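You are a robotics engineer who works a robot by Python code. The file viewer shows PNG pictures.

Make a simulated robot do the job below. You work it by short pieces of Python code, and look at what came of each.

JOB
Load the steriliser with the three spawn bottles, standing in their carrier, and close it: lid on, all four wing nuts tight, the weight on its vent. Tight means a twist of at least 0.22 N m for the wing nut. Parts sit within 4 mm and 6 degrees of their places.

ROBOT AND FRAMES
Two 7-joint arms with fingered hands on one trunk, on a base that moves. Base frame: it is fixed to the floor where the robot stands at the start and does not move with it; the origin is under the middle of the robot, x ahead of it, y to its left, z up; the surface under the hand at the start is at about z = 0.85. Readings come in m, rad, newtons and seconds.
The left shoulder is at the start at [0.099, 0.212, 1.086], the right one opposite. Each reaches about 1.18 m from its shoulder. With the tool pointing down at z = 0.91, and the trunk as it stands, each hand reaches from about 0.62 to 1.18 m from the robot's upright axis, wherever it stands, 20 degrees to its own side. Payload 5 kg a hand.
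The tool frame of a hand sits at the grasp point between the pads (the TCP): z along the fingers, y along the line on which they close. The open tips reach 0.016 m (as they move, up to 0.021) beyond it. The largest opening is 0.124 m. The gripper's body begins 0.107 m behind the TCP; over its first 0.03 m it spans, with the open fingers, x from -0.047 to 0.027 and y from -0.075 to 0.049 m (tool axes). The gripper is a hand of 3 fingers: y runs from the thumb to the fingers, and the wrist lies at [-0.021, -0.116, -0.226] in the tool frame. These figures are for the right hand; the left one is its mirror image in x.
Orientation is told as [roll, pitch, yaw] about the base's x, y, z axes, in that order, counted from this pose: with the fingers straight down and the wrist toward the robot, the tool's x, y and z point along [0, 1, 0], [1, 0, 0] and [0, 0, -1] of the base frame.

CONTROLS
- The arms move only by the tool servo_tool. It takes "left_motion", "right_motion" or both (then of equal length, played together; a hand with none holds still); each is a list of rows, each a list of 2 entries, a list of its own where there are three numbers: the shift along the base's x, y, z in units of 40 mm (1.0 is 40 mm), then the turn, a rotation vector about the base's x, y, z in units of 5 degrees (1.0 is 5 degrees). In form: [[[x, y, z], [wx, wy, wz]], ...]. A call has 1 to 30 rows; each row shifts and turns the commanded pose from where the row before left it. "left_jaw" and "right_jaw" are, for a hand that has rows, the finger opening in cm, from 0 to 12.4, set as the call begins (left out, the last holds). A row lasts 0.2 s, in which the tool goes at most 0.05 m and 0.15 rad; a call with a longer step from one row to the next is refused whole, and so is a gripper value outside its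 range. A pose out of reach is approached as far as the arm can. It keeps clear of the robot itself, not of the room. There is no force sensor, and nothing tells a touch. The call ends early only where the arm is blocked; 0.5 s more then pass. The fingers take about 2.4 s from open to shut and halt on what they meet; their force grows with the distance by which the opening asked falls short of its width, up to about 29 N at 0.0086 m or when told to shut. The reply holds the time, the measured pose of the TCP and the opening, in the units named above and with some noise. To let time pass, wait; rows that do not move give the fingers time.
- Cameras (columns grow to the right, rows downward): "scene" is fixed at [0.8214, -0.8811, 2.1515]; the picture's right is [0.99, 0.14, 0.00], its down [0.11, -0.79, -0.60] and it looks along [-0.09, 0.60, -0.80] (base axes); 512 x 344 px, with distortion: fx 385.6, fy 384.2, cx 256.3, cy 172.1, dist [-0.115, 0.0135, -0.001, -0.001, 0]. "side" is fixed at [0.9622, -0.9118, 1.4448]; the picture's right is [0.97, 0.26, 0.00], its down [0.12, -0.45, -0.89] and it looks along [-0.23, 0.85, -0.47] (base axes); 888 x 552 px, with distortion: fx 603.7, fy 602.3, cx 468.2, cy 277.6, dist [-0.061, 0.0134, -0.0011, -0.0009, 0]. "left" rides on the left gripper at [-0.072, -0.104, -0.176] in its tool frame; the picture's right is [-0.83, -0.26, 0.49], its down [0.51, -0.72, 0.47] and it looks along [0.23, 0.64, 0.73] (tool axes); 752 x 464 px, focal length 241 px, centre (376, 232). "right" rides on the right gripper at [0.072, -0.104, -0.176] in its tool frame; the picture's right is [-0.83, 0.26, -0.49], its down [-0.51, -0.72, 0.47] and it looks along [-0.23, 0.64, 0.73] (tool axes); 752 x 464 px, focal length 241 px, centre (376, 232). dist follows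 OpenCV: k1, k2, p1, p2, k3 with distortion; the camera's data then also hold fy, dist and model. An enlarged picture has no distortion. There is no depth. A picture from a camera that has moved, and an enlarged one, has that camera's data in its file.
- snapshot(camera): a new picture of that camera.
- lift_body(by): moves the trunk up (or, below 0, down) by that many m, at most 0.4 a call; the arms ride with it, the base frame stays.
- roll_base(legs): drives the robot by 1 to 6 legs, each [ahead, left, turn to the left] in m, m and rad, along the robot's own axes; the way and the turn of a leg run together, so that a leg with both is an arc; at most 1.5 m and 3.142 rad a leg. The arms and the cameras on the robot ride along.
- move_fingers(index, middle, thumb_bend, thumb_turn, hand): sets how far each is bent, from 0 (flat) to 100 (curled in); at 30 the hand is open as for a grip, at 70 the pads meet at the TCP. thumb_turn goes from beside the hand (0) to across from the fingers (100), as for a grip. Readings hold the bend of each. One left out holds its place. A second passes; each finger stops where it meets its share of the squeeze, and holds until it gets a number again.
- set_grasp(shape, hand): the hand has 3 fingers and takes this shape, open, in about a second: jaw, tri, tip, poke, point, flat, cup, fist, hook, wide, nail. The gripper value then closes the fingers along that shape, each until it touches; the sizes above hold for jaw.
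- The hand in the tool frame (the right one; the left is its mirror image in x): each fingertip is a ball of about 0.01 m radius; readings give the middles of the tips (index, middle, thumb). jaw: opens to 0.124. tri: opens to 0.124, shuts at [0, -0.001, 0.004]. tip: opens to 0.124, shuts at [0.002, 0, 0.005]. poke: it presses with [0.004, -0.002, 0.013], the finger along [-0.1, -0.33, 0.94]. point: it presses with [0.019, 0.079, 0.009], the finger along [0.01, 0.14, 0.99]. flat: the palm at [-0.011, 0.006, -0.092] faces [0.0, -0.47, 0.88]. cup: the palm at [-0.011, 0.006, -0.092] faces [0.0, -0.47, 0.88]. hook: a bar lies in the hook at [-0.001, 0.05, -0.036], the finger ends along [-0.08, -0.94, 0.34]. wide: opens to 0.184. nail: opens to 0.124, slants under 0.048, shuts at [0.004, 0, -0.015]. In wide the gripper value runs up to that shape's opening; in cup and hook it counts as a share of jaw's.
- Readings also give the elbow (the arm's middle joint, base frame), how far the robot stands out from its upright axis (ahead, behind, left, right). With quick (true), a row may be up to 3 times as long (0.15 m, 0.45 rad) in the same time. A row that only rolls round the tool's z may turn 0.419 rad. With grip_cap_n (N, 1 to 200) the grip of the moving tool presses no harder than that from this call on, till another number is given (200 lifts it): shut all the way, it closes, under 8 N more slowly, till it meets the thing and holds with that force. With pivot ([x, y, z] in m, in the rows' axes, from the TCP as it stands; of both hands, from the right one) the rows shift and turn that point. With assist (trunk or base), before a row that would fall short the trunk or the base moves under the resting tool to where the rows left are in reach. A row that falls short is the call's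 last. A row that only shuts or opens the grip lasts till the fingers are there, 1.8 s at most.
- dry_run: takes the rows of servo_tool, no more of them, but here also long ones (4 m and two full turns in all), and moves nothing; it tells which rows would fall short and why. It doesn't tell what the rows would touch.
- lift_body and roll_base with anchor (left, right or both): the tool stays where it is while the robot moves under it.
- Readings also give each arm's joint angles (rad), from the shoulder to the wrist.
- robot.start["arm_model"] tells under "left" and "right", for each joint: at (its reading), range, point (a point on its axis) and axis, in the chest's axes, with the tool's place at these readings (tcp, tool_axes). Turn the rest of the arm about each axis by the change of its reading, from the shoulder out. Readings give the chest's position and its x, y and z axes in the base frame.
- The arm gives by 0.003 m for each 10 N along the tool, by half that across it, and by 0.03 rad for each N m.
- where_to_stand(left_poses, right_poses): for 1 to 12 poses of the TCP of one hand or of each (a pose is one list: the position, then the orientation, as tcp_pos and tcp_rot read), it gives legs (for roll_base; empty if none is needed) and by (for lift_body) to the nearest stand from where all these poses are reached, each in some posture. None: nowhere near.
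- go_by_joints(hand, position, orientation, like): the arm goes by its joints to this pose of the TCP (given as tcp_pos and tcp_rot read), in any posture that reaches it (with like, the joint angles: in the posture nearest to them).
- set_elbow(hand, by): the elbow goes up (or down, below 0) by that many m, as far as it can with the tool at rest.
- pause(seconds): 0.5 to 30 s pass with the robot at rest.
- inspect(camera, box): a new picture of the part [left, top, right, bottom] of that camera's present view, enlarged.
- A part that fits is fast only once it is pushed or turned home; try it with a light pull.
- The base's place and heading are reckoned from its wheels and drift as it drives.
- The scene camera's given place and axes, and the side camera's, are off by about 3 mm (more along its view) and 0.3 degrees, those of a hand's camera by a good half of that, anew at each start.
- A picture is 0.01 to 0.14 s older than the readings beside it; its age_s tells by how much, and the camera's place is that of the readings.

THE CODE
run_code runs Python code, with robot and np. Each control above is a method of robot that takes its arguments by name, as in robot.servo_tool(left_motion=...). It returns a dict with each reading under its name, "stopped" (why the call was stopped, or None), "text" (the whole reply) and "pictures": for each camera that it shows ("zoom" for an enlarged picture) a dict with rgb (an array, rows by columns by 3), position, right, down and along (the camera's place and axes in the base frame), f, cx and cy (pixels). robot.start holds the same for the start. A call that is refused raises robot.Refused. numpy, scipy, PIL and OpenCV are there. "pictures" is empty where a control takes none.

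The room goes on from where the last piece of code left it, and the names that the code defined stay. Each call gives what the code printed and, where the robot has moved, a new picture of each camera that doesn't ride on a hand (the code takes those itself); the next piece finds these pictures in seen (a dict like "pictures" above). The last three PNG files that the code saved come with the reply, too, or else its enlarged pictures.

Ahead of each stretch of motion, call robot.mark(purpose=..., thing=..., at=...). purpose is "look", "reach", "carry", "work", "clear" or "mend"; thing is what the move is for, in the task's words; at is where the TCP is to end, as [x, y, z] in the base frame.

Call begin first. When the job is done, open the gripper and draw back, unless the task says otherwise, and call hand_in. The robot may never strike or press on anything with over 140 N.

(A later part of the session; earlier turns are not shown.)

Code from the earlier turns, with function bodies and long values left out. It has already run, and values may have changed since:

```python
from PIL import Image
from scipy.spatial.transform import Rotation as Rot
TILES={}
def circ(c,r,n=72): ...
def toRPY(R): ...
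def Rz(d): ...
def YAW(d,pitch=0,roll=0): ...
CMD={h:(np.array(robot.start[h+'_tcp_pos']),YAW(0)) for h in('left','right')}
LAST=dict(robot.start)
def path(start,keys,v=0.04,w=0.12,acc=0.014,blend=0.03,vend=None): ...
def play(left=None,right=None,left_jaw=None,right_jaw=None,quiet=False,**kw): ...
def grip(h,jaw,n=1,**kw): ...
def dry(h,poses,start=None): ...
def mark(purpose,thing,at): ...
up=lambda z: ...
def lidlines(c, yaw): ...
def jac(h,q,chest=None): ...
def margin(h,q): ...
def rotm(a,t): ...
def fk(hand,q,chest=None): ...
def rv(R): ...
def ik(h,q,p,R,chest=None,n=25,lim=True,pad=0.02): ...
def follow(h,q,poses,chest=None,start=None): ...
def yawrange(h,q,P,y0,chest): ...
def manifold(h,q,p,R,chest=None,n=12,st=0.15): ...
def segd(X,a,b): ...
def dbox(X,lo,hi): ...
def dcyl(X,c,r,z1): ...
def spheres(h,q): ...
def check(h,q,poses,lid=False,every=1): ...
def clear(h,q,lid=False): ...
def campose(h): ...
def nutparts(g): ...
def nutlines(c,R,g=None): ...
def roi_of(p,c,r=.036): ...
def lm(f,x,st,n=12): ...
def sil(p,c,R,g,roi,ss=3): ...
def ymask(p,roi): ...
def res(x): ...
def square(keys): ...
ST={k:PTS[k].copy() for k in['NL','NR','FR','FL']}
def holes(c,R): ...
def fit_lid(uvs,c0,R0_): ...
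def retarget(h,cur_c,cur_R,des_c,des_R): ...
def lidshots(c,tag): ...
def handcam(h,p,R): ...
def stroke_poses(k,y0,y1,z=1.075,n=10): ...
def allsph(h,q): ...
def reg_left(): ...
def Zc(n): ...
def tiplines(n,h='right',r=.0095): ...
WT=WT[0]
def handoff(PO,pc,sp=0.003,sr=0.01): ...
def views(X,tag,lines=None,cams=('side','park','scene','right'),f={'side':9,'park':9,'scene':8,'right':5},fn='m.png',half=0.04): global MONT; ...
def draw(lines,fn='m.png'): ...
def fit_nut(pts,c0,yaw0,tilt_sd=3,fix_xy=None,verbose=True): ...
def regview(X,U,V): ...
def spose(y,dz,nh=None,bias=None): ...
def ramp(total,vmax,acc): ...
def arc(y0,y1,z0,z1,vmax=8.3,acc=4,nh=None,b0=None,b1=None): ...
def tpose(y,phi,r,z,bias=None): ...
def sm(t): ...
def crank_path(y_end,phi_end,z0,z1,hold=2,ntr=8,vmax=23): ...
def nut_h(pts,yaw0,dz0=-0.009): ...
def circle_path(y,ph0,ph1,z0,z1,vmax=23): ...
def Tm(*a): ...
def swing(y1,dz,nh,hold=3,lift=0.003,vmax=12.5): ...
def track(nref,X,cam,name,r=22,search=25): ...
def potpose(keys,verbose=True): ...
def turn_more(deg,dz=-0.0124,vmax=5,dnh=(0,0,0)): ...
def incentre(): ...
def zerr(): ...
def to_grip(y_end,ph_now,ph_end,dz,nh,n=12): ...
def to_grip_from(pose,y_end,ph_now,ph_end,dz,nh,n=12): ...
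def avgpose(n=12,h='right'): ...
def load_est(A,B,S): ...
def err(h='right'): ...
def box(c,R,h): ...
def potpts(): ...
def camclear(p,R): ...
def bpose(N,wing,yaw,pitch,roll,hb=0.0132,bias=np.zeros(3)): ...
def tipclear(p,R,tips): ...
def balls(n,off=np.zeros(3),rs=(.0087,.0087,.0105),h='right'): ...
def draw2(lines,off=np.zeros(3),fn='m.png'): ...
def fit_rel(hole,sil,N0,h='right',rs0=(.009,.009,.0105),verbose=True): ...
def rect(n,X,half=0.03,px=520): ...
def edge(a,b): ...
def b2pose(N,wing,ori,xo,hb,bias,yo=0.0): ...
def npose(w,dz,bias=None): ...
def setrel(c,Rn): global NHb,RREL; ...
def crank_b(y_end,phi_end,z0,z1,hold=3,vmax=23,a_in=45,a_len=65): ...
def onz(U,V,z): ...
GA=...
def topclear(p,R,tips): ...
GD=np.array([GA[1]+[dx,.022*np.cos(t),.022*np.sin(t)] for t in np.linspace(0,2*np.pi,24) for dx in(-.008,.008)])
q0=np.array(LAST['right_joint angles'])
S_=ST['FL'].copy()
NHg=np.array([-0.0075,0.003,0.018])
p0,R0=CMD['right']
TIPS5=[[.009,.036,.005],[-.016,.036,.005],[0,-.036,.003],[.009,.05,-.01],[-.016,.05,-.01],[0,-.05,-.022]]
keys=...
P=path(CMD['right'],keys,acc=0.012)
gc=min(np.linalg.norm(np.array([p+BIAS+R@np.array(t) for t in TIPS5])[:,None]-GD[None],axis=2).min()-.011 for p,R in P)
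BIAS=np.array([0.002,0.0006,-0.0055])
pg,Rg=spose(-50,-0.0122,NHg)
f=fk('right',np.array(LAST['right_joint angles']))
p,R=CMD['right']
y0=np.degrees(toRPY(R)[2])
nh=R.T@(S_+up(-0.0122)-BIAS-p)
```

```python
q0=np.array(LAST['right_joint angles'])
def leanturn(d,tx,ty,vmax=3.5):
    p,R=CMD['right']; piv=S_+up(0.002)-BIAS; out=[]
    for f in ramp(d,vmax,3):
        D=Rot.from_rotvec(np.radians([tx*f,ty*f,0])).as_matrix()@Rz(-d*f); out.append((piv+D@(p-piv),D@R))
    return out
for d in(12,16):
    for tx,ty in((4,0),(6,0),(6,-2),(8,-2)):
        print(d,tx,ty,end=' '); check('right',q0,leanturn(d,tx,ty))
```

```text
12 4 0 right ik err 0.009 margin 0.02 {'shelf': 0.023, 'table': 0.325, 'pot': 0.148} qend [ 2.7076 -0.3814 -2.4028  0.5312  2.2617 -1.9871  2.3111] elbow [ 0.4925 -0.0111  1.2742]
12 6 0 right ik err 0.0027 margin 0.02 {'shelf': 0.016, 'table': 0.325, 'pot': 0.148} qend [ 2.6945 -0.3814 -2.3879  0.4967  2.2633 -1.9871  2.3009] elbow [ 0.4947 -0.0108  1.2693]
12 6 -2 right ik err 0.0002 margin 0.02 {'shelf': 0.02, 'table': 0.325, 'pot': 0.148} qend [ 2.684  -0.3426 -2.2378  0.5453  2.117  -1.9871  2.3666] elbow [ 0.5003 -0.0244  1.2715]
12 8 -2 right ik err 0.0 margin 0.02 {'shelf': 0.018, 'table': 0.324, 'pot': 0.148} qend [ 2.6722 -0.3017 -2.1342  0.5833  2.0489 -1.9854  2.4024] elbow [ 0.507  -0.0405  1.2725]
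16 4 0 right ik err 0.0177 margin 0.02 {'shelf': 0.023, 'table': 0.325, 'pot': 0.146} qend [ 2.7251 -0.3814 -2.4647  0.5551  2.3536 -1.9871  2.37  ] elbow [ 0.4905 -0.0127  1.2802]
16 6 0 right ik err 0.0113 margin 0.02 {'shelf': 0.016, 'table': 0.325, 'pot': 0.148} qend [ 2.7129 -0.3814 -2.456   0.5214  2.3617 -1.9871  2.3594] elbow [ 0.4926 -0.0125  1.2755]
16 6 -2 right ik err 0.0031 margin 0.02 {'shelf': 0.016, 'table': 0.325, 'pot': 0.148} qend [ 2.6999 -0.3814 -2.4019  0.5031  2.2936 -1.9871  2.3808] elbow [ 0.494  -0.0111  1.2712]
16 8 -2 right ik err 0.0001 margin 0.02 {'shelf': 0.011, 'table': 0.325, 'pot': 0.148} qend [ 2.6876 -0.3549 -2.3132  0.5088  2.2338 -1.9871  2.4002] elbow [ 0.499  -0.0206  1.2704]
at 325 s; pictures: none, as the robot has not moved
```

```python
a=leanturn(10.5,4.5,-2.5); qs=check('right',q0,a)
if min(clear('right',q)['shelf'] for q in qs)>0.02:
    play(right=a+[a[-1]]); print(LAST['right_fingertips']); A=err()
    mark('clear','far-left wing nut',CMD['right'][0]+up(0.05))
    grip('right',5.0); load_est(A,err(),S_)
    views(S_,'FLi',lines=nutlines(S_+up(-0.0124),Rz(-145)))
```

```text
right ik err 0.0001 margin 0.02 {'shelf': 0.026, 'table': 0.325, 'pot': 0.148} qend [ 2.6851 -0.3427 -2.2205  0.5624  2.0724 -1.9867  2.3573] elbow [ 0.4997 -0.024   1.2723]
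t=326.3 right pos [0.855  0.1625 1.0698] rpy [  1.9   4.4 -95.7] err mm [ 0.6  0.1 -5.7] deg [-0.39  0.07  0.74] w 0.0078 bend [72.0, 64.0, 67.0, 100.0] q [2.655, -0.325, -2.129, 0.571, 1.97, -2.007, 2.365] elbow [0.5063, -0.0328, 1.2671] stopped None
[[0.0093, 0.0018, 0.0024], [-0.0151, 0.0194, 0.0043], [-0.0033, -0.0124, 0.002]]
t=328.3 right pos [0.856  0.1618 1.0716] rpy [  2.    4.5 -96.4] err mm [ 1.6 -0.6 -3.9] deg [-0.23 -0.   -0.01] w 0.0531 bend [54.0, 51.0, 54.0, 100.0] q [2.655, -0.328, -2.129, 0.562, 1.974, -2.012, 2.372] elbow [0.5033, -0.0273, 1.2665] stopped None
spring-back mm [-1.   0.7 -1.8] deg [-0.16  0.07  0.75] F [-6.7  4.7 -6. ] Mz tcp 0.436 Mz stud 0.497
at 328 s; pictures: scene, side, m.png
```

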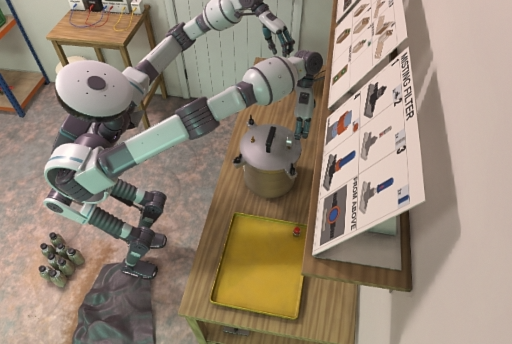

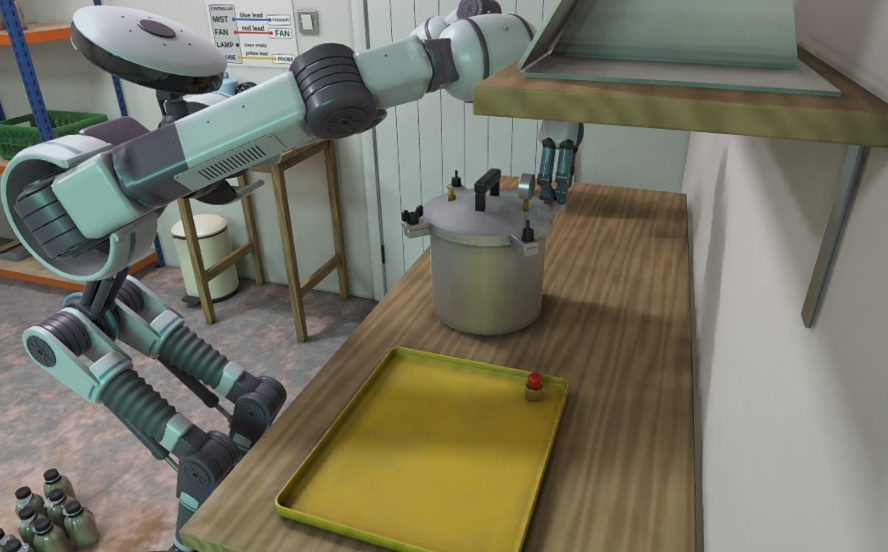

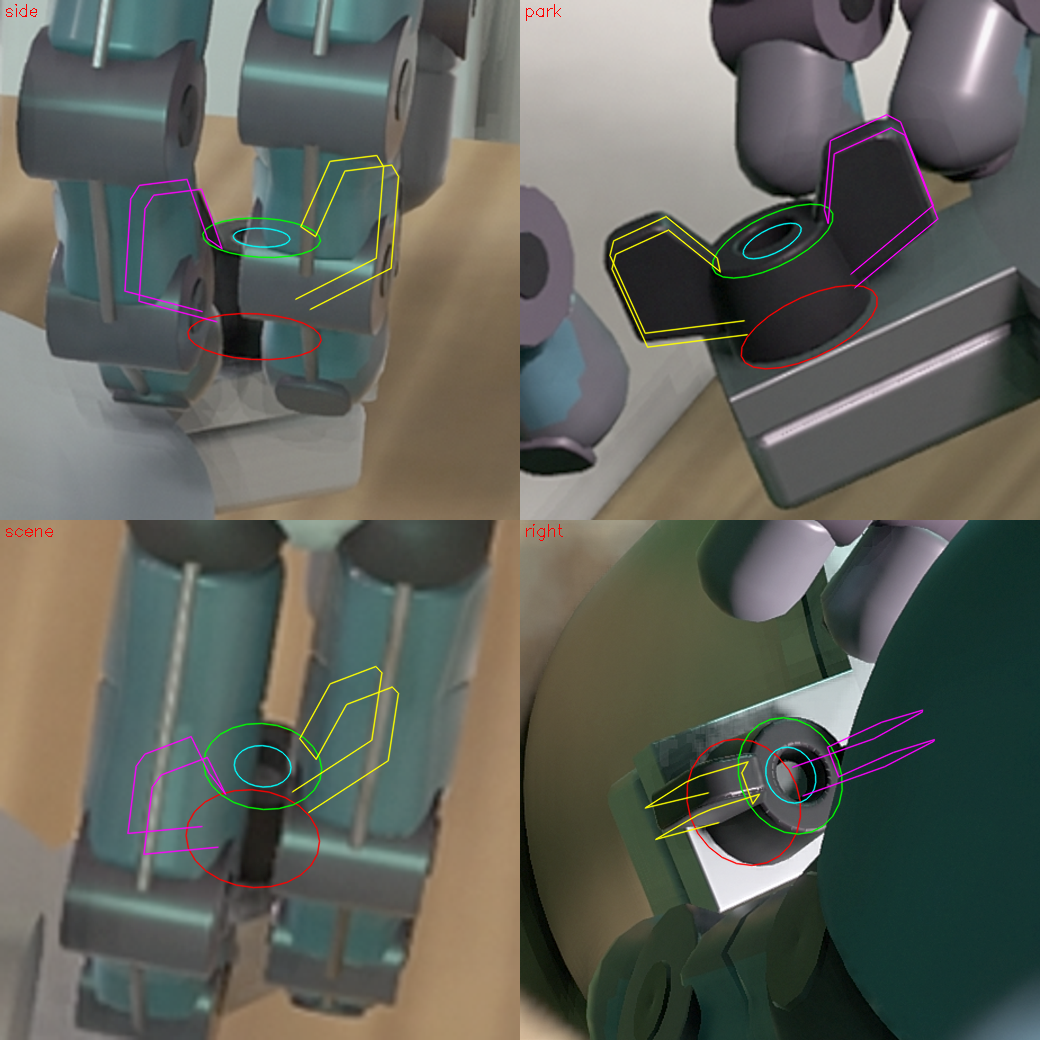

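```python
print(robot.start['arm_model']['right']['range'])
q0=np.array(LAST['right_joint angles']); p0,R0=CMD['right']
S_=ST['NR'].copy(); BIAS=np.array([0.0012,-0.003,-0.005]); NHg=np.array([-0.0075,0.003,0.018])
def toNR(y):
    pg,Rg=spose(y,-0.0122,NHg); ym=-80+(y+80)*0.85
    keys=[(p0+[-0.003,0.003,0.045],YAW(-90,2,1),0.028,0.02),(np.array([0.80,0.16,1.157]),YAW(-70+max(0,y+50)*.2),0.042,0.04),(np.array([0.665,0.01,1.157]),YAW(ym),0.045,0.04),(pg+up(0.04),Rg,0.032,0.02),(pg,Rg,0.016)]
    return path(CMD['right'],keys,acc=0.012)
for y,ye in((-50,-95),(-50,-105),(130,80),(120,80)):
    P=toNR(y); print(y,ye,len(P)); qs=check('right',q0,P,lid=True); check('right',qs[-1],arc(y,ye,-0.0122,-0.0122,nh=NHg))
```

```text
[[-1.15192, 2.96706], [-0.40143, 2.56563], [-2.56563, 2.56563], [0.03491, 2.51327], [-2.86234, 2.86234], [-2.00713, 2.00713], [-3.00197, 3.00197]]
-50 -95 16
right ik err 0.0023 margin 0.02 {'shelf': 0.02, 'table': 0.329, 'pot': 0.12, 'lid': 0.101} qend [ 2.8993  0.3968 -1.8386  1.99    1.7024 -1.8044  2.3054] elbow [ 0.4531 -0.3649  1.3716]
right ik err 0.0 margin 0.032 {'shelf': 0.181, 'table': 0.359, 'pot': 0.144} qend [ 2.8971  0.268  -1.9412  1.7454  2.0812 -1.9754  2.9173] elbow [ 0.4679 -0.3064  1.3781]
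-50 -105 16
right ik err 0.0023 margin 0.02 {'shelf': 0.02, 'table': 0.329, 'pot': 0.12, 'lid': 0.101} qend [ 2.8993  0.3968 -1.8386  1.99    1.7024 -1.8044  2.3054] elbow [ 0.4531 -0.3649  1.3716]
right ik err 0.012 margin 0.02 {'shelf': 0.158, 'table': 0.359, 'pot': 0.144} qend [ 2.9471  0.2221 -2.0498  1.6665  2.201  -1.939   2.982 ] elbow [ 0.4578 -0.2862  1.396 ]
130 80 37
right ik err 0.0027 margin 0.02 {'shelf': 0.02, 'table': 0.244, 'pot': 0.119, 'lid': 0.103} qend [ 2.3814  0.6279 -1.3614  1.7047  2.3462 -1.5625 -1.0636] elbow [ 0.4986 -0.4645  1.1671]
right ik err 0.0 margin 0.429 {'shelf': 0.131, 'table': 0.246, 'pot': 0.144} qend [ 2.5382  0.801  -1.5074  1.9743  2.034  -1.12   -0.201 ] elbow [ 0.4365 -0.5305  1.2074]
120 80 36
right ik err 0.0026 margin 0.02 {'shelf': 0.02, 'table': 0.252, 'pot': 0.12, 'lid': 0.11} qend [ 2.4043  0.6718 -1.3854  1.756   2.3134 -1.4561 -0.9217] elbow [ 0.4857 -0.482   1.1731]
right ik err 0.0 margin 0.423 {'shelf': 0.145, 'table': 0.254, 'pot': 0.145} qend [ 2.5445  0.8013 -1.5152  1.9743  2.0378 -1.1158 -0.2033] elbow [ 0.4357 -0.5306  1.2092]
at 328 s; pictures: none, as the robot has not moved
```

```python
pg,Rg=spose(125,-0.0122,NHg)
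keys=[(p0+[-0.004,0.002,0.032],YAW(-91,2,1),0.025,0.015),(np.array([0.80,0.168,1.15]),YAW(-48),0.042,0.04),(np.array([0.735,0.10,1.16]),YAW(25),0.045,0.04),(np.array([0.655,0.005,1.15]),YAW(98),0.045,0.04),(pg+up(0.035),Rg,0.035,0.02),(pg,Rg,0.016)]
P=path(CMD['right'],keys,acc=0.012,w=0.138,v=0.04); print(len(P),max(Rot.from_matrix(b[1]@a[1].T).magnitude() for a,b in zip([CMD['right']]+P,P)))
qs=check('right',q0,P,lid=True); print([clear('right',q)['shelf'] for q in qs[:8]])
gc=[float(round(min(np.linalg.norm(np.array([p+BIAS+R@np.array(t) for t in TIPS5])[:,None]-np.vstack([GD,np.array(GA[2:])+up(0.0)])[None],axis=2).min()-.011,1),3)) for p,R in P]; print(gc)
dry('right',P[:30])
```

```text
32 0.15082158299066162
right ik err 0.0013 margin 0.02 {'shelf': 0.023, 'table': 0.246, 'pot': 0.119, 'lid': 0.107} qend [ 2.3858  0.649  -1.3641  1.7299  2.3267 -1.513  -0.9901] elbow [ 0.4929 -0.4731  1.1677]
[0.023, 0.023, 0.034, 0.035, 0.041, 0.056, 0.076, 0.099]
[0.024, 0.021, 0.021, 0.021, 0.024, 0.029, 0.035, 0.038, 0.035, 0.032, 0.03, 0.025, 0.026, 0.026, 0.027, 0.03, 0.03, 0.025, 0.025, 0.023, 0.026, 0.033, 0.044, 0.051, 0.05, 0.051, 0.055, 0.063, 0.07, 0.07, 0.069, 0.069]
every row is in reach
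right fingertips at the last pose, as now bent (base frame): [[0.597, -0.002, 1.089], [0.612, 0.016, 1.088], [0.643, -0.055, 1.089]]
at 328 s; pictures: scene, side
```

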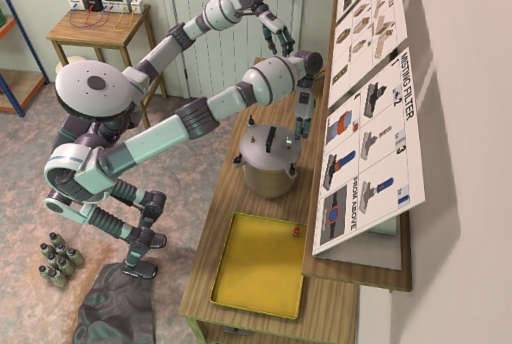

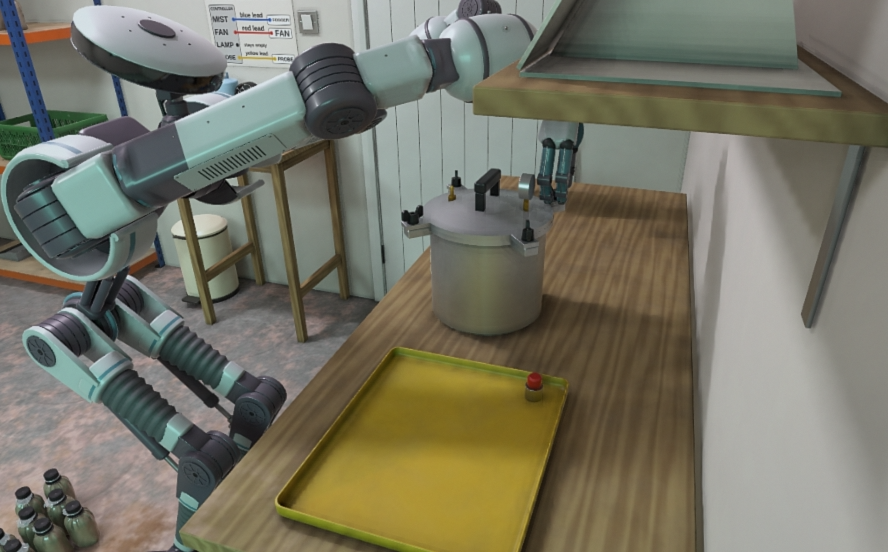

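```python
keys=keys[:4]+[(pg+up(0.03),Rg,0.035)]
for w in(0.136,0.134,0.132,0.13):
    P=path(CMD['right'],keys,acc=0.014,w=w,v=0.04); m=max(Rot.from_matrix(b[1]@a[1].T).magnitude() for a,b in zip([CMD['right']]+P,P))
    if m<0.149: break
print(len(P),m)
mark('reach','near-right wing nut',pg)
play(right=P,right_jaw=5.0)
views(S_+up(0.015),'NRh',half=0.055)
Image.fromarray(MONT).save('a.png'); draw2(nutlines(S_+up(-0.0124),Rz(-122)),np.array([.001,0,-.0015]))
```

```text
31 0.144077747101328
t=335.6 right pos [ 0.6233 -0.0245  1.1002] rpy [  0.1   0.1 125.1] err mm [ 1.   0.7 -4.2] deg [-0.11  0.06  0.13] w 0.0506 bend [54.0, 54.0, 55.0, 100.0] q [2.255, 0.593, -1.136, 1.703, 2.234, -1.648, -0.888] elbow [0.5084, -0.4528, 1.126] stopped None
at 336 s; pictures: scene, side, a.png, m.png
```

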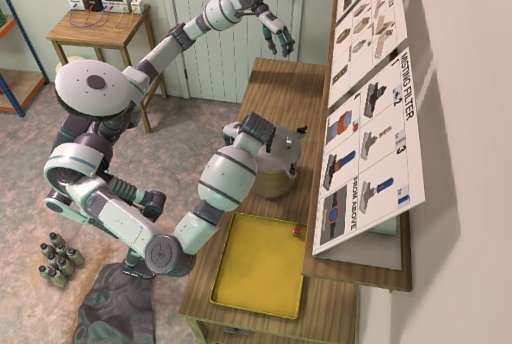

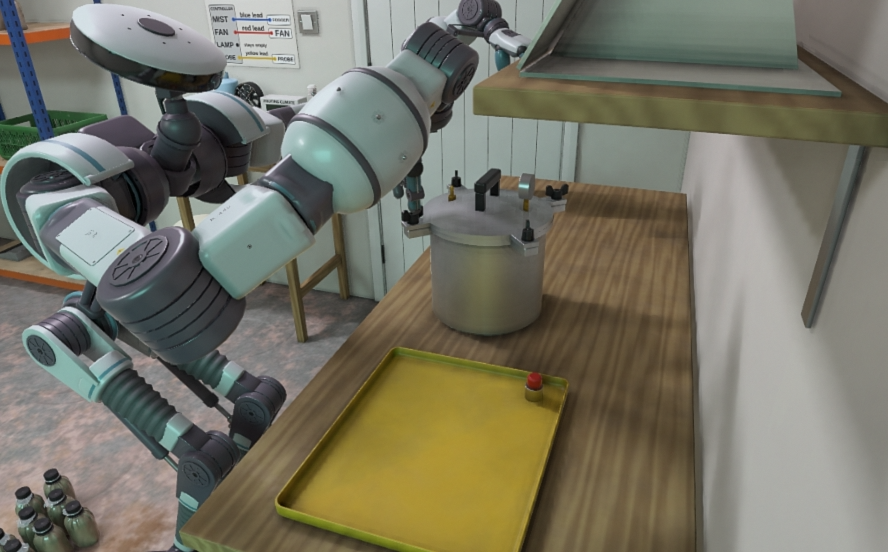

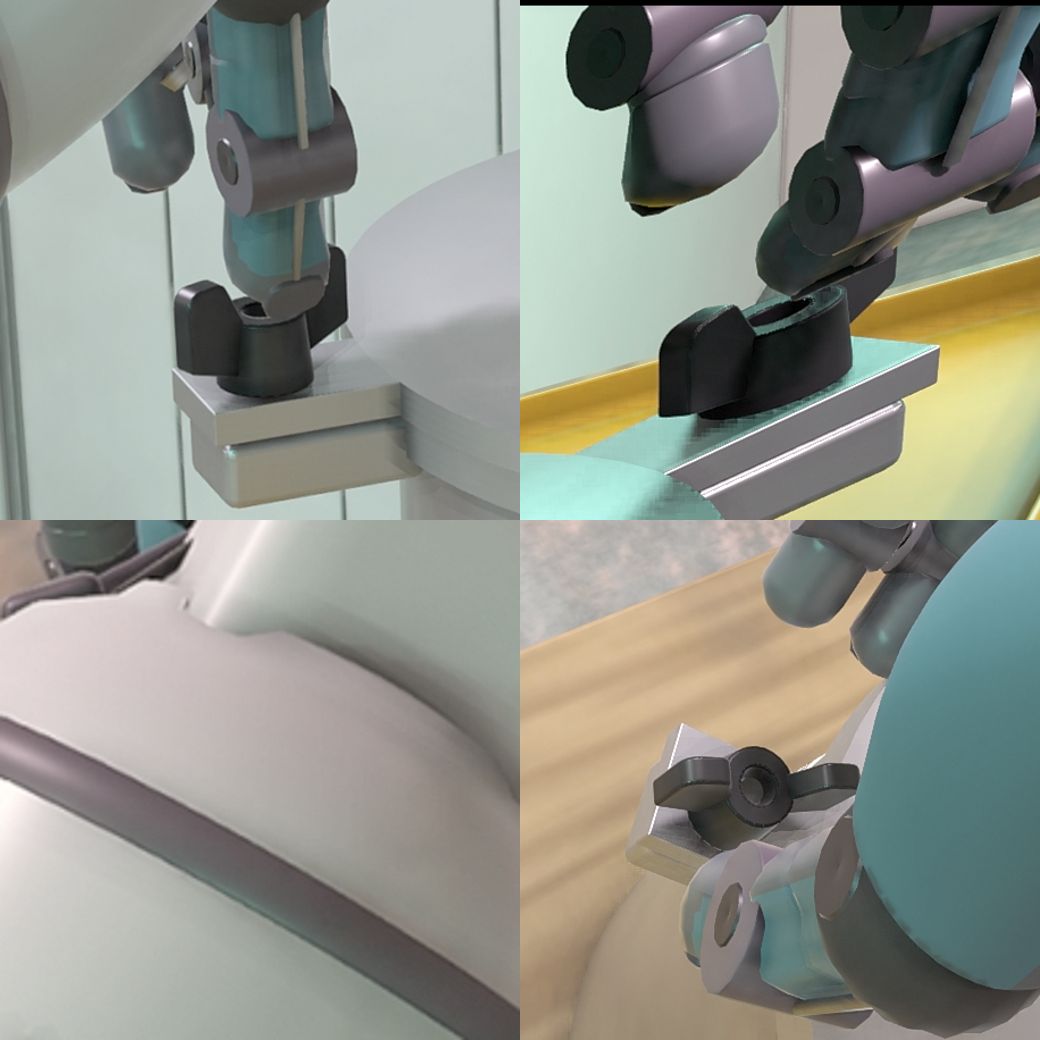

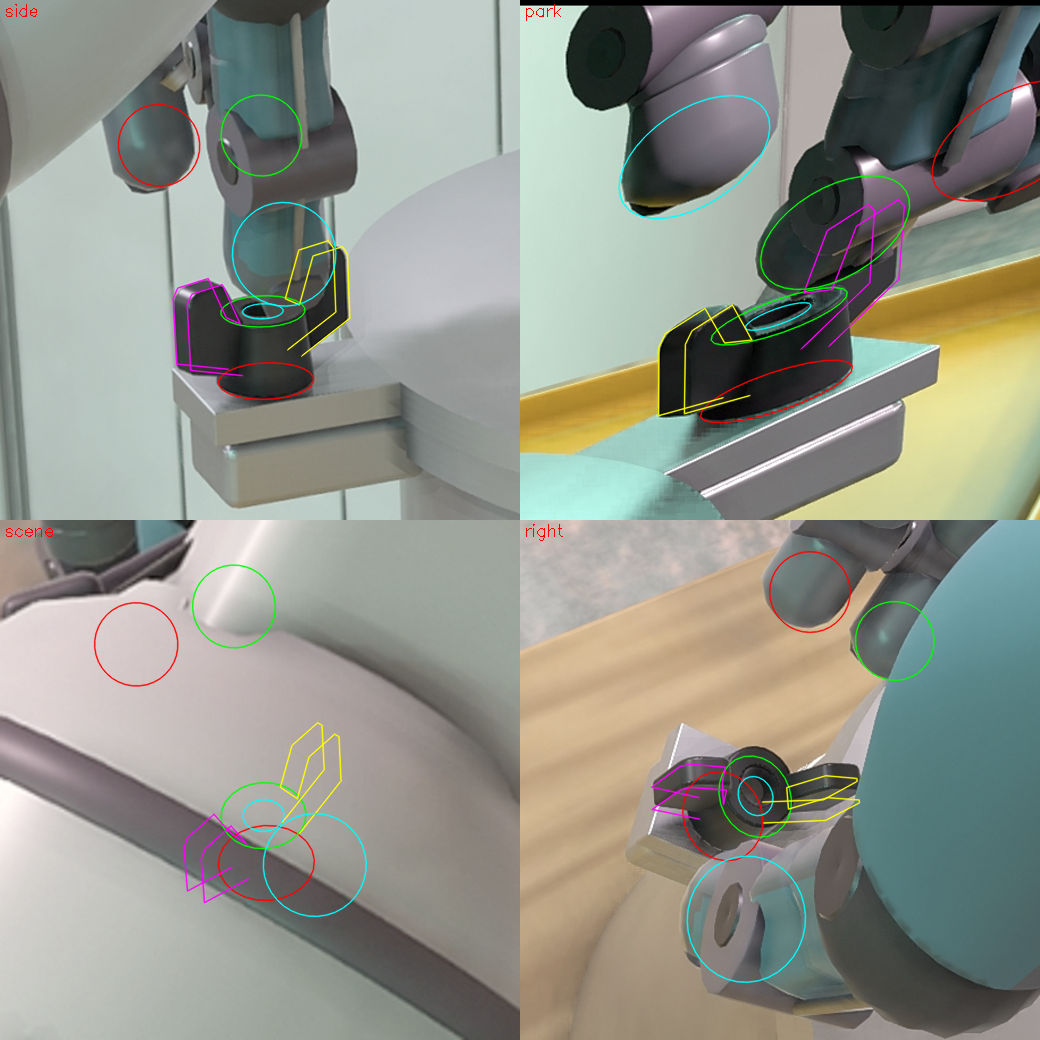

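```python
print(S_)
BIAS=np.array([0.0003,0.0003,-0.0055]); pg,Rg=spose(125,-0.0122,NHg)
p0,R0=CMD['right']
play(right=[(p0+(pg-p0)*np.array([a,a,b]),Rg) for a,b in((.5,.2),(1,.55),(1,.85),(1,1))]); E0=err()
mark('work','near-right wing nut',pg)
grip('right',0,grip_cap_n=200); print(LAST['right_fingertips'])
turn_more(48,dz=-0.0122,vmax=4.5,dnh=(-0.0015,0.001,0)); A=err()
views(S_,'NRi',lines=nutlines(S_+up(-0.0124),Rz(-150)))
```

```text
[ 0.6279 -0.0214  1.0636]
t=336.7 right pos [ 0.6243 -0.0296  1.0719] rpy [  0.2   0.1 125.1] err mm [ 1.1 -1.1 -3. ] deg [-0.18  0.15  0.13] w 0.0506 bend [54.0, 54.0, 55.0, 100.0] q [2.21, 0.613, -1.14, 1.731, 2.203, -1.63, -0.906] elbow [0.5086, -0.4597, 1.1082] stopped None
t=339.8 right pos [ 0.6228 -0.0302  1.07  ] rpy [  0.2   0.1 125.2] err mm [-0.4 -1.7 -4.9] deg [-0.19  0.07  0.25] w 0.0085 bend [71.0, 63.0, 69.0, 100.0] q [2.21, 0.613, -1.14, 1.733, 2.203, -1.63, -0.908] elbow [0.507, -0.4606, 1.1106] stopped None
[[0.009, 0.0077, 0.0042], [-0.0164, 0.0213, 0.0037], [-0.0006, -0.0099, 0.0022]]
t=342.8 right pos [ 0.6168 -0.0236  1.0707] rpy [ 0.2 -0.1 78.4] err mm [-1.1 -0.  -4.2] deg [0.1  0.21 1.44] w 0.0081 bend [72.0, 61.0, 69.0, 100.0] q [2.293, 0.785, -1.23, 1.995, 1.881, -1.265, -0.103] elbow [0.4576, -0.5257, 1.142] stopped None
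[[0.0079, 0.0033, 0.0029], [-0.0149, 0.0235, 0.0055], [-0.0047, -0.0113, 0.0031]] nh [-0.0075  0.003   0.018 ]
at 344 s; pictures: scene, side, m.png
```

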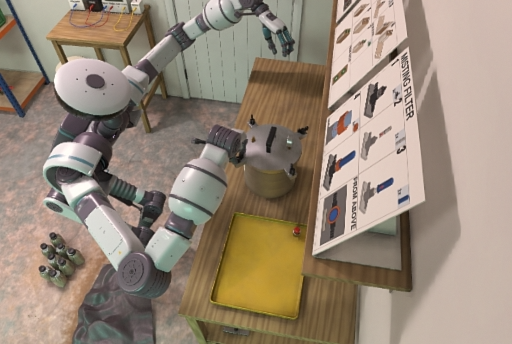

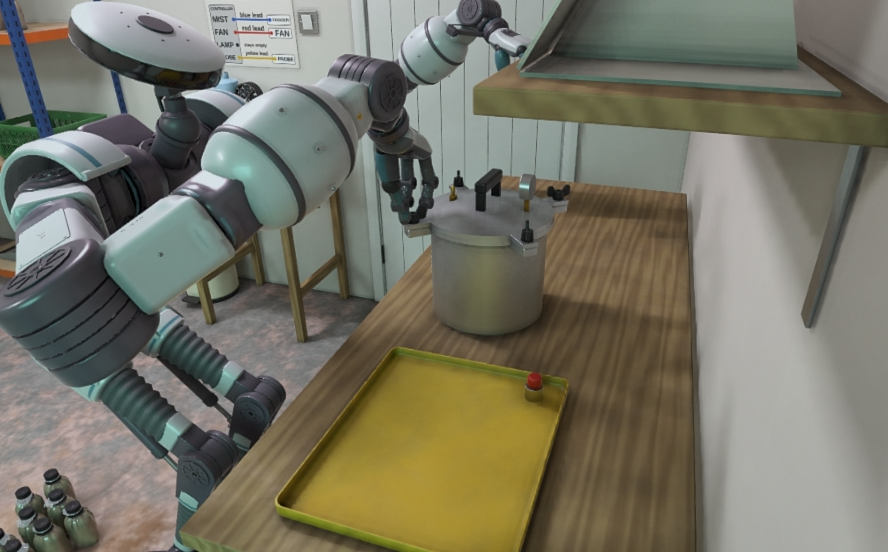

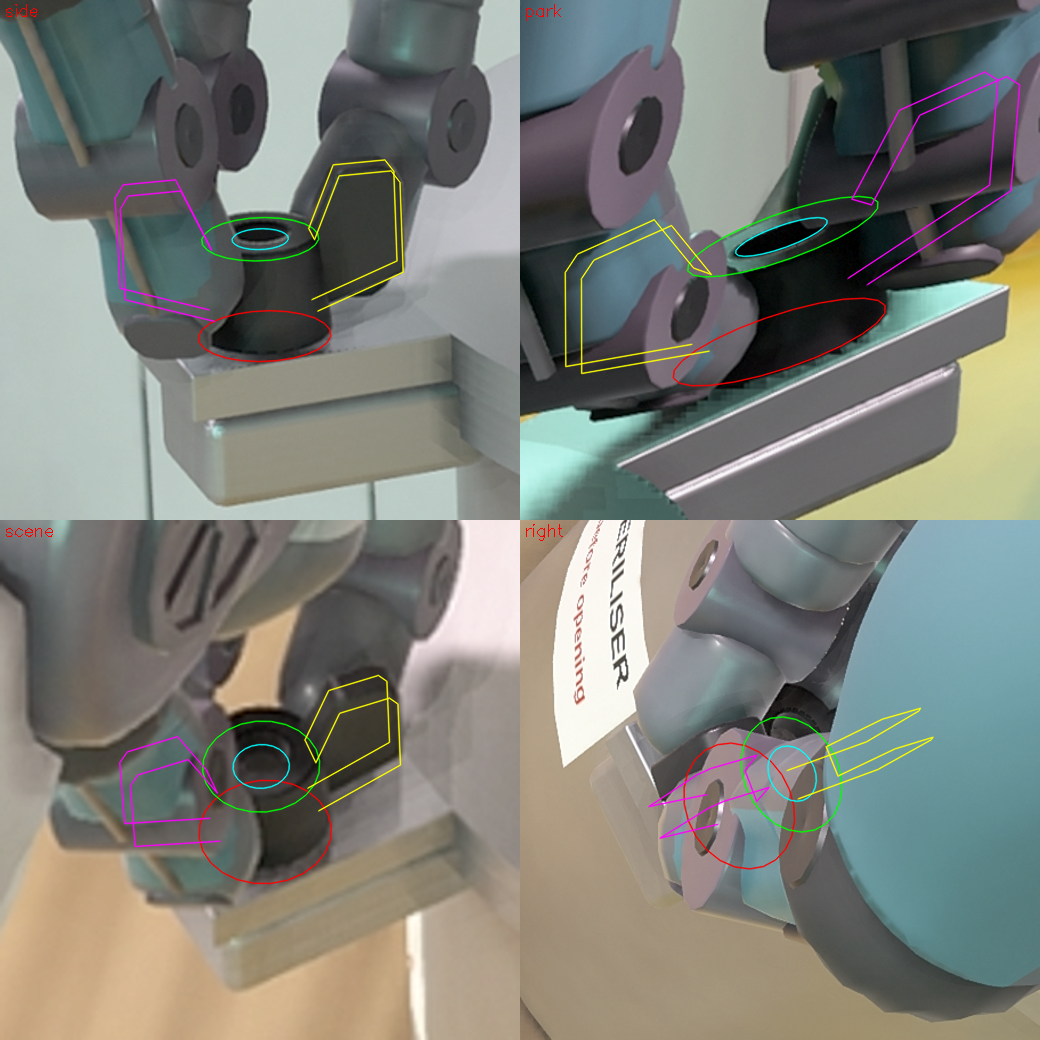

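```python
mark('clear','near-right wing nut',CMD['right'][0]+up(0.05))
grip('right',5.0); load_est(A,err(),S_)
views(WT+up(-0.02),'wt2',cams=('side','scene'),half=0.04,fn='a.png'); TW=dict(TILES); MW=MONT.copy()
V0=np.array([0.671,0.077,1.072])
views(V0,'vent',cams=('side','park','scene','right'),half=0.03)
```

```text
t=345.5 right pos [ 0.6188 -0.0244  1.0716] rpy [ 0.1  0.  77.2] err mm [ 0.9 -0.8 -3.3] deg [0.01 0.06 0.18] w 0.053 bend [54.0, 50.0, 54.0, 100.0] q [2.297, 0.787, -1.234, 1.998, 1.871, -1.265, -0.08] elbow [0.456, -0.5269, 1.1424] stopped None
spring-back mm [-2.   0.8 -0.9] deg [0.09 0.16 1.26] F [-13.3   5.3  -3. ] Mz tcp 0.733 Mz stud 0.657
at 345 s; pictures: scene, side, a.png, m.png
```

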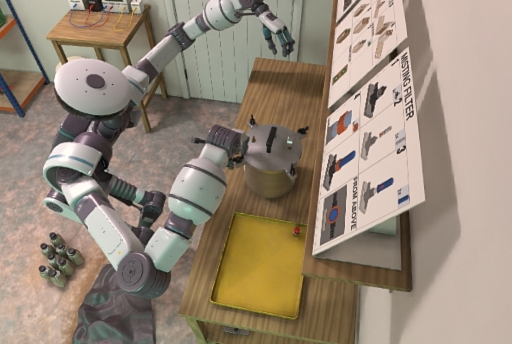

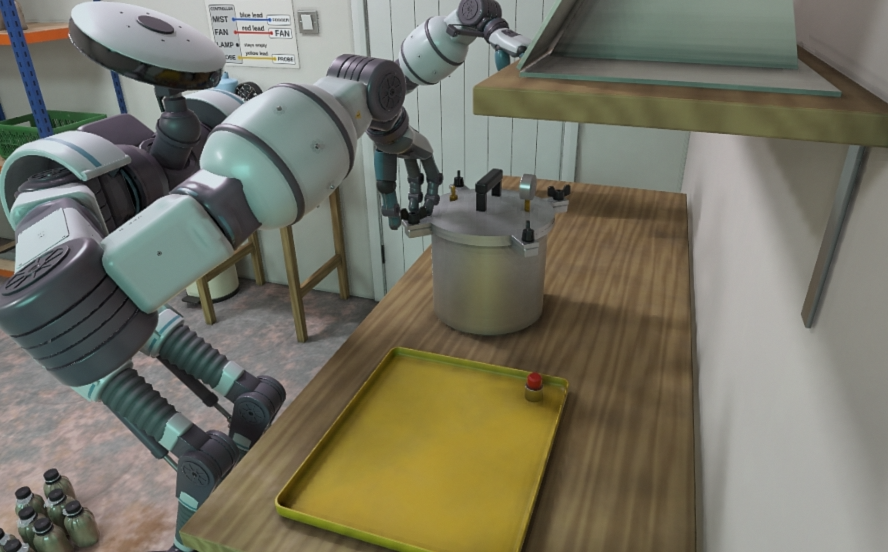

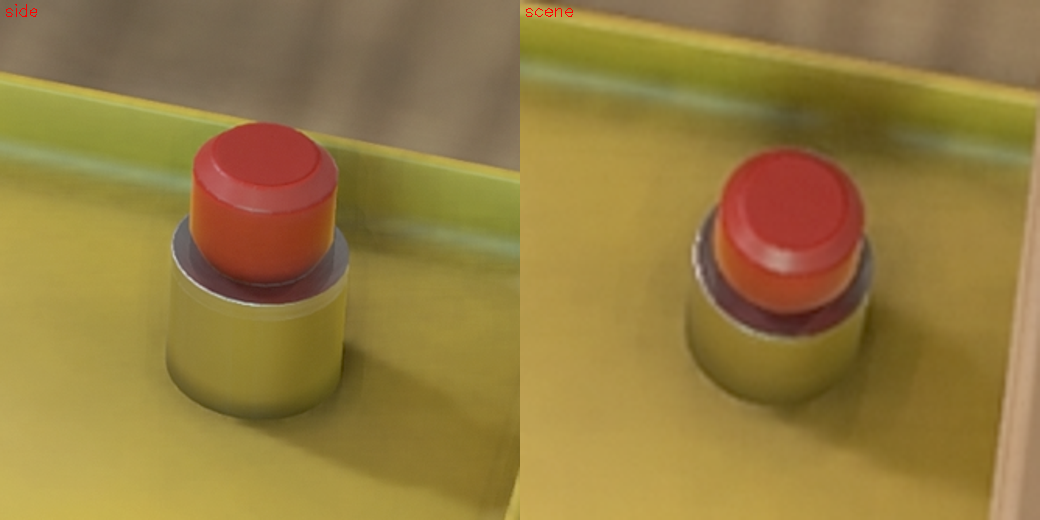

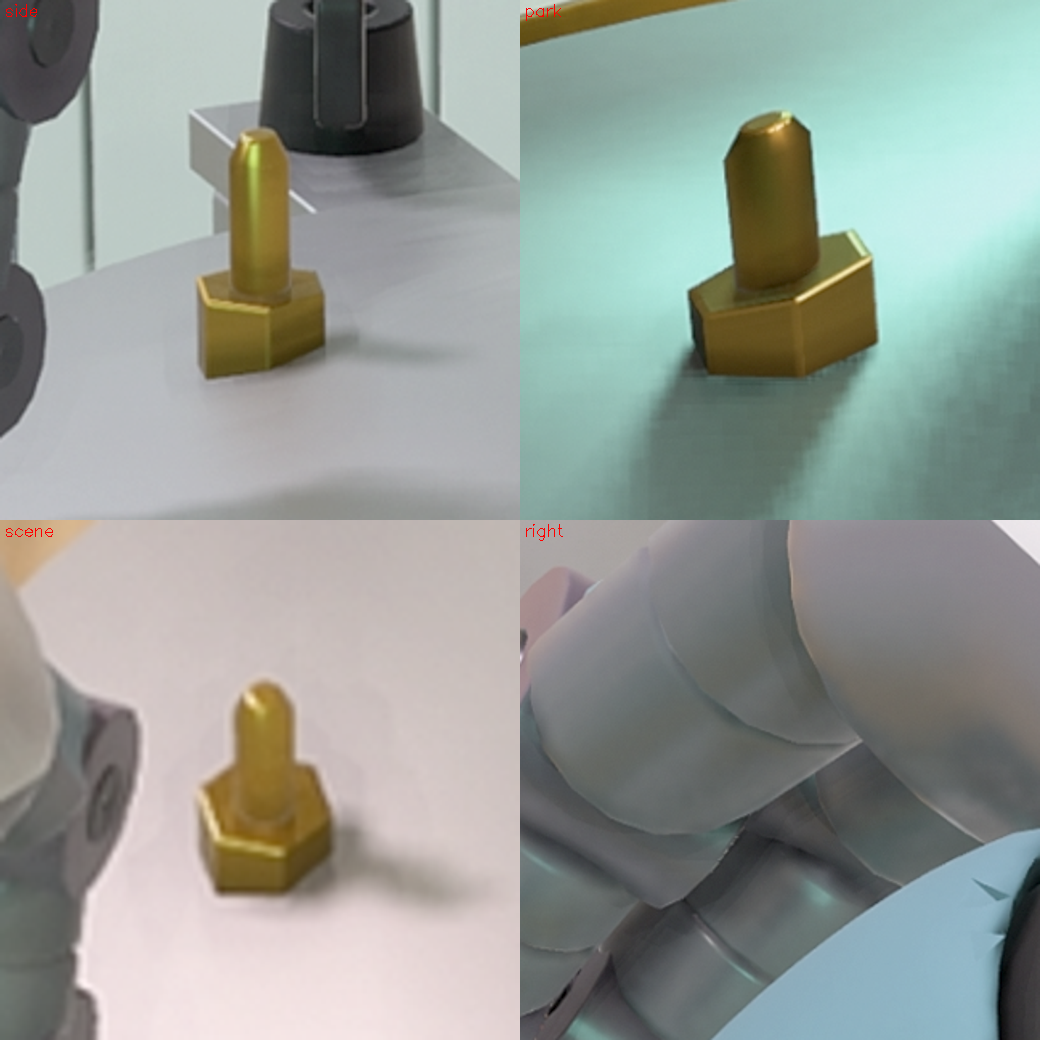

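```python
VT,e=Tm((258,133),(263,691)); print('vent top',VT,e); print(Tm((258,133),(766,121)))
VH,e=Tm((261,288),(264,810)); print('hex top',VH,e)
TV=dict(TILES); TILES.clear(); TILES.update(TW); MONT=MW
Wt,e=Tm((266,154),(793,201)); print('weight top',Wt,e)
WB=np.r_[Wt[:2],0.8511]
def wlines(c,R=np.eye(3)): return [c+l@R.T for l in(circ([0,0,0],.0138,36),circ([0,0,.022],.0138,36),circ([0,0,.037],.011,36),circ([0,0,.040],.0082,36))]
draw(wlines(WB),'a.png')
q0=np.array(LAST['right_joint angles']); p0,R0=CMD['right']
WY=66; Rg=YAW(WY); NW=np.array([-0.003,0.002,0.0365]); BT=np.array([0.001,-0.001,-0.0055])
pg=WB-Rg@NW-BT; ph=pg+up(0.022)
keys=[(p0+up(0.045),R0,0.028,0.02),(np.array([0.68,-0.115,1.12]),YAW(73),0.045,0.04),(np.array([0.80,-0.185,1.04]),YAW(68),0.045,0.05),(ph+up(0.04),Rg,0.04,0.03),(ph,Rg,0.016)]
P=path(CMD['right'],keys,acc=0.012); print(len(P),pg)
qs=check('right',q0,P+[(pg,Rg)],lid=False)
print([float(round(tipclear(*x,TIPS5+[[.009,.06,-.04],[-.016,.06,-.04],[0,.045,-.08]]),3)) for x in P])
dry('right',P+[(pg,Rg)])
```

```text
vent top [0.6709 0.0773 1.0872] [0.0832 0.0832]
(array([0.6715, 0.0753, 1.0879]), array([0.117, 0.117]))
hex top [0.6714 0.0756 1.0691] [0.1029 0.1029]
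weight top [ 0.8714 -0.1806  0.8919] [0.0112 0.0112]
16 [ 0.8669 -0.1802  0.8931]
right ik err 0.0002 margin 0.524 {'shelf': 0.089, 'table': 0.14, 'pot': 0.134} qend [ 2.0642  0.7699 -1.306   1.4136  1.7861 -1.1708 -0.5734] elbow [ 0.4632 -0.5202  1.0546]
[0.001, 0.013, 0.027, 0.029, 0.053, 0.057, 0.054, 0.059, 0.058, 0.051, 0.057, 0.068, 0.079, 0.087, 0.09, 0.092]
every row is in reach
right fingertips at the last pose, as now bent (base frame): [[0.874, -0.146, 0.884], [0.898, -0.151, 0.884], [0.853, -0.214, 0.885]]
at 345 s; pictures: scene, side, a.png
```

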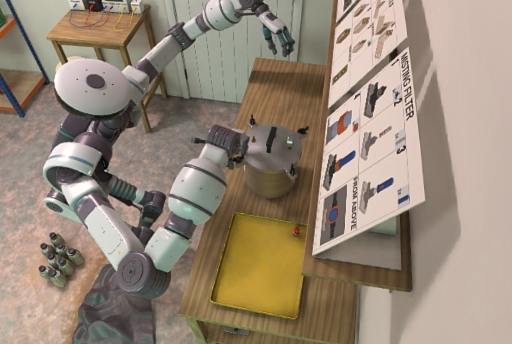

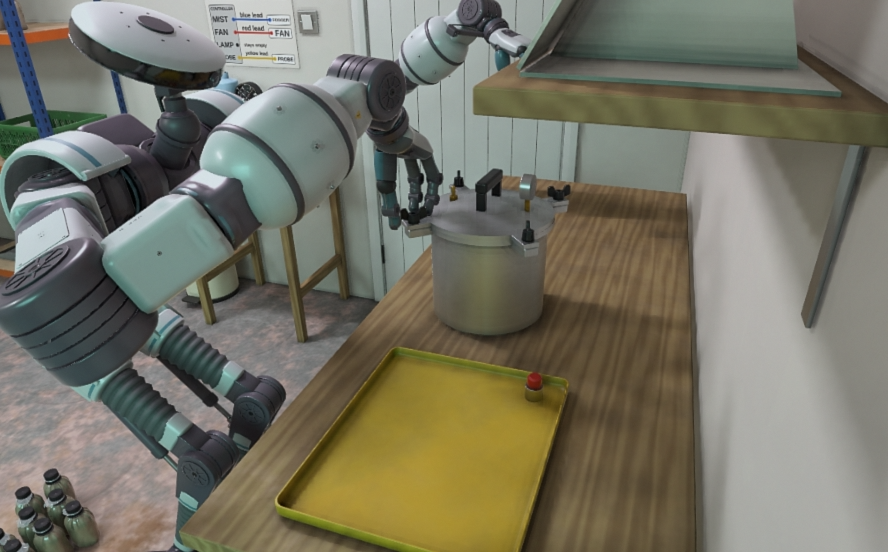

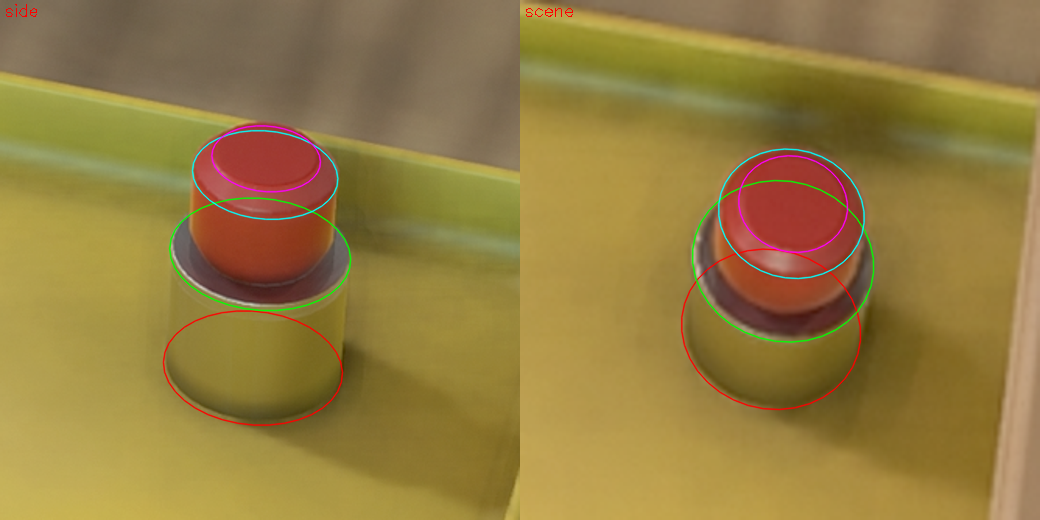

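```python
WB=np.array([0.8714,-0.1801,0.8516]); pg=WB-Rg@NW-BT
keys=[(p0+up(0.045),R0,0.028,0.02),(np.array([0.68,-0.115,1.12]),YAW(73),0.045,0.04),(np.array([0.80,-0.185,1.04]),YAW(68),0.045,0.05),(pg+up(0.06),Rg,0.04,0.03),(pg,Rg,0.016)]
P=path(CMD['right'],keys,acc=0.012)
mark('reach','weight',pg)
play(right=P,right_jaw=4.4)
print(LAST['right_fingertips'])
views(WB+up(0.028),'wg',cams=('side','scene','right'),half=0.05)
Image.fromarray(MONT).save('a.png'); draw2(wlines(WB),np.array([.001,.001,-.0025]))
```

```text
t=349.4 right pos [ 0.8684 -0.1809  0.8897] rpy [-0.   0.1 66.3] err mm [ 1.6 -1.2 -3.9] deg [-0.05  0.02  0.35] w 0.0438 bend [56.0, 56.0, 57.0, 100.0] q [2.075, 0.768, -1.299, 1.412, 1.787, -1.183, -0.576] elbow [0.4643, -0.5192, 1.0454] stopped None
[[0.0083, 0.0322, 0.0049], [-0.0161, 0.0324, 0.0045], [0.0006, -0.0332, 0.0038]]
at 349 s; pictures: scene, side, a.png, m.png
```

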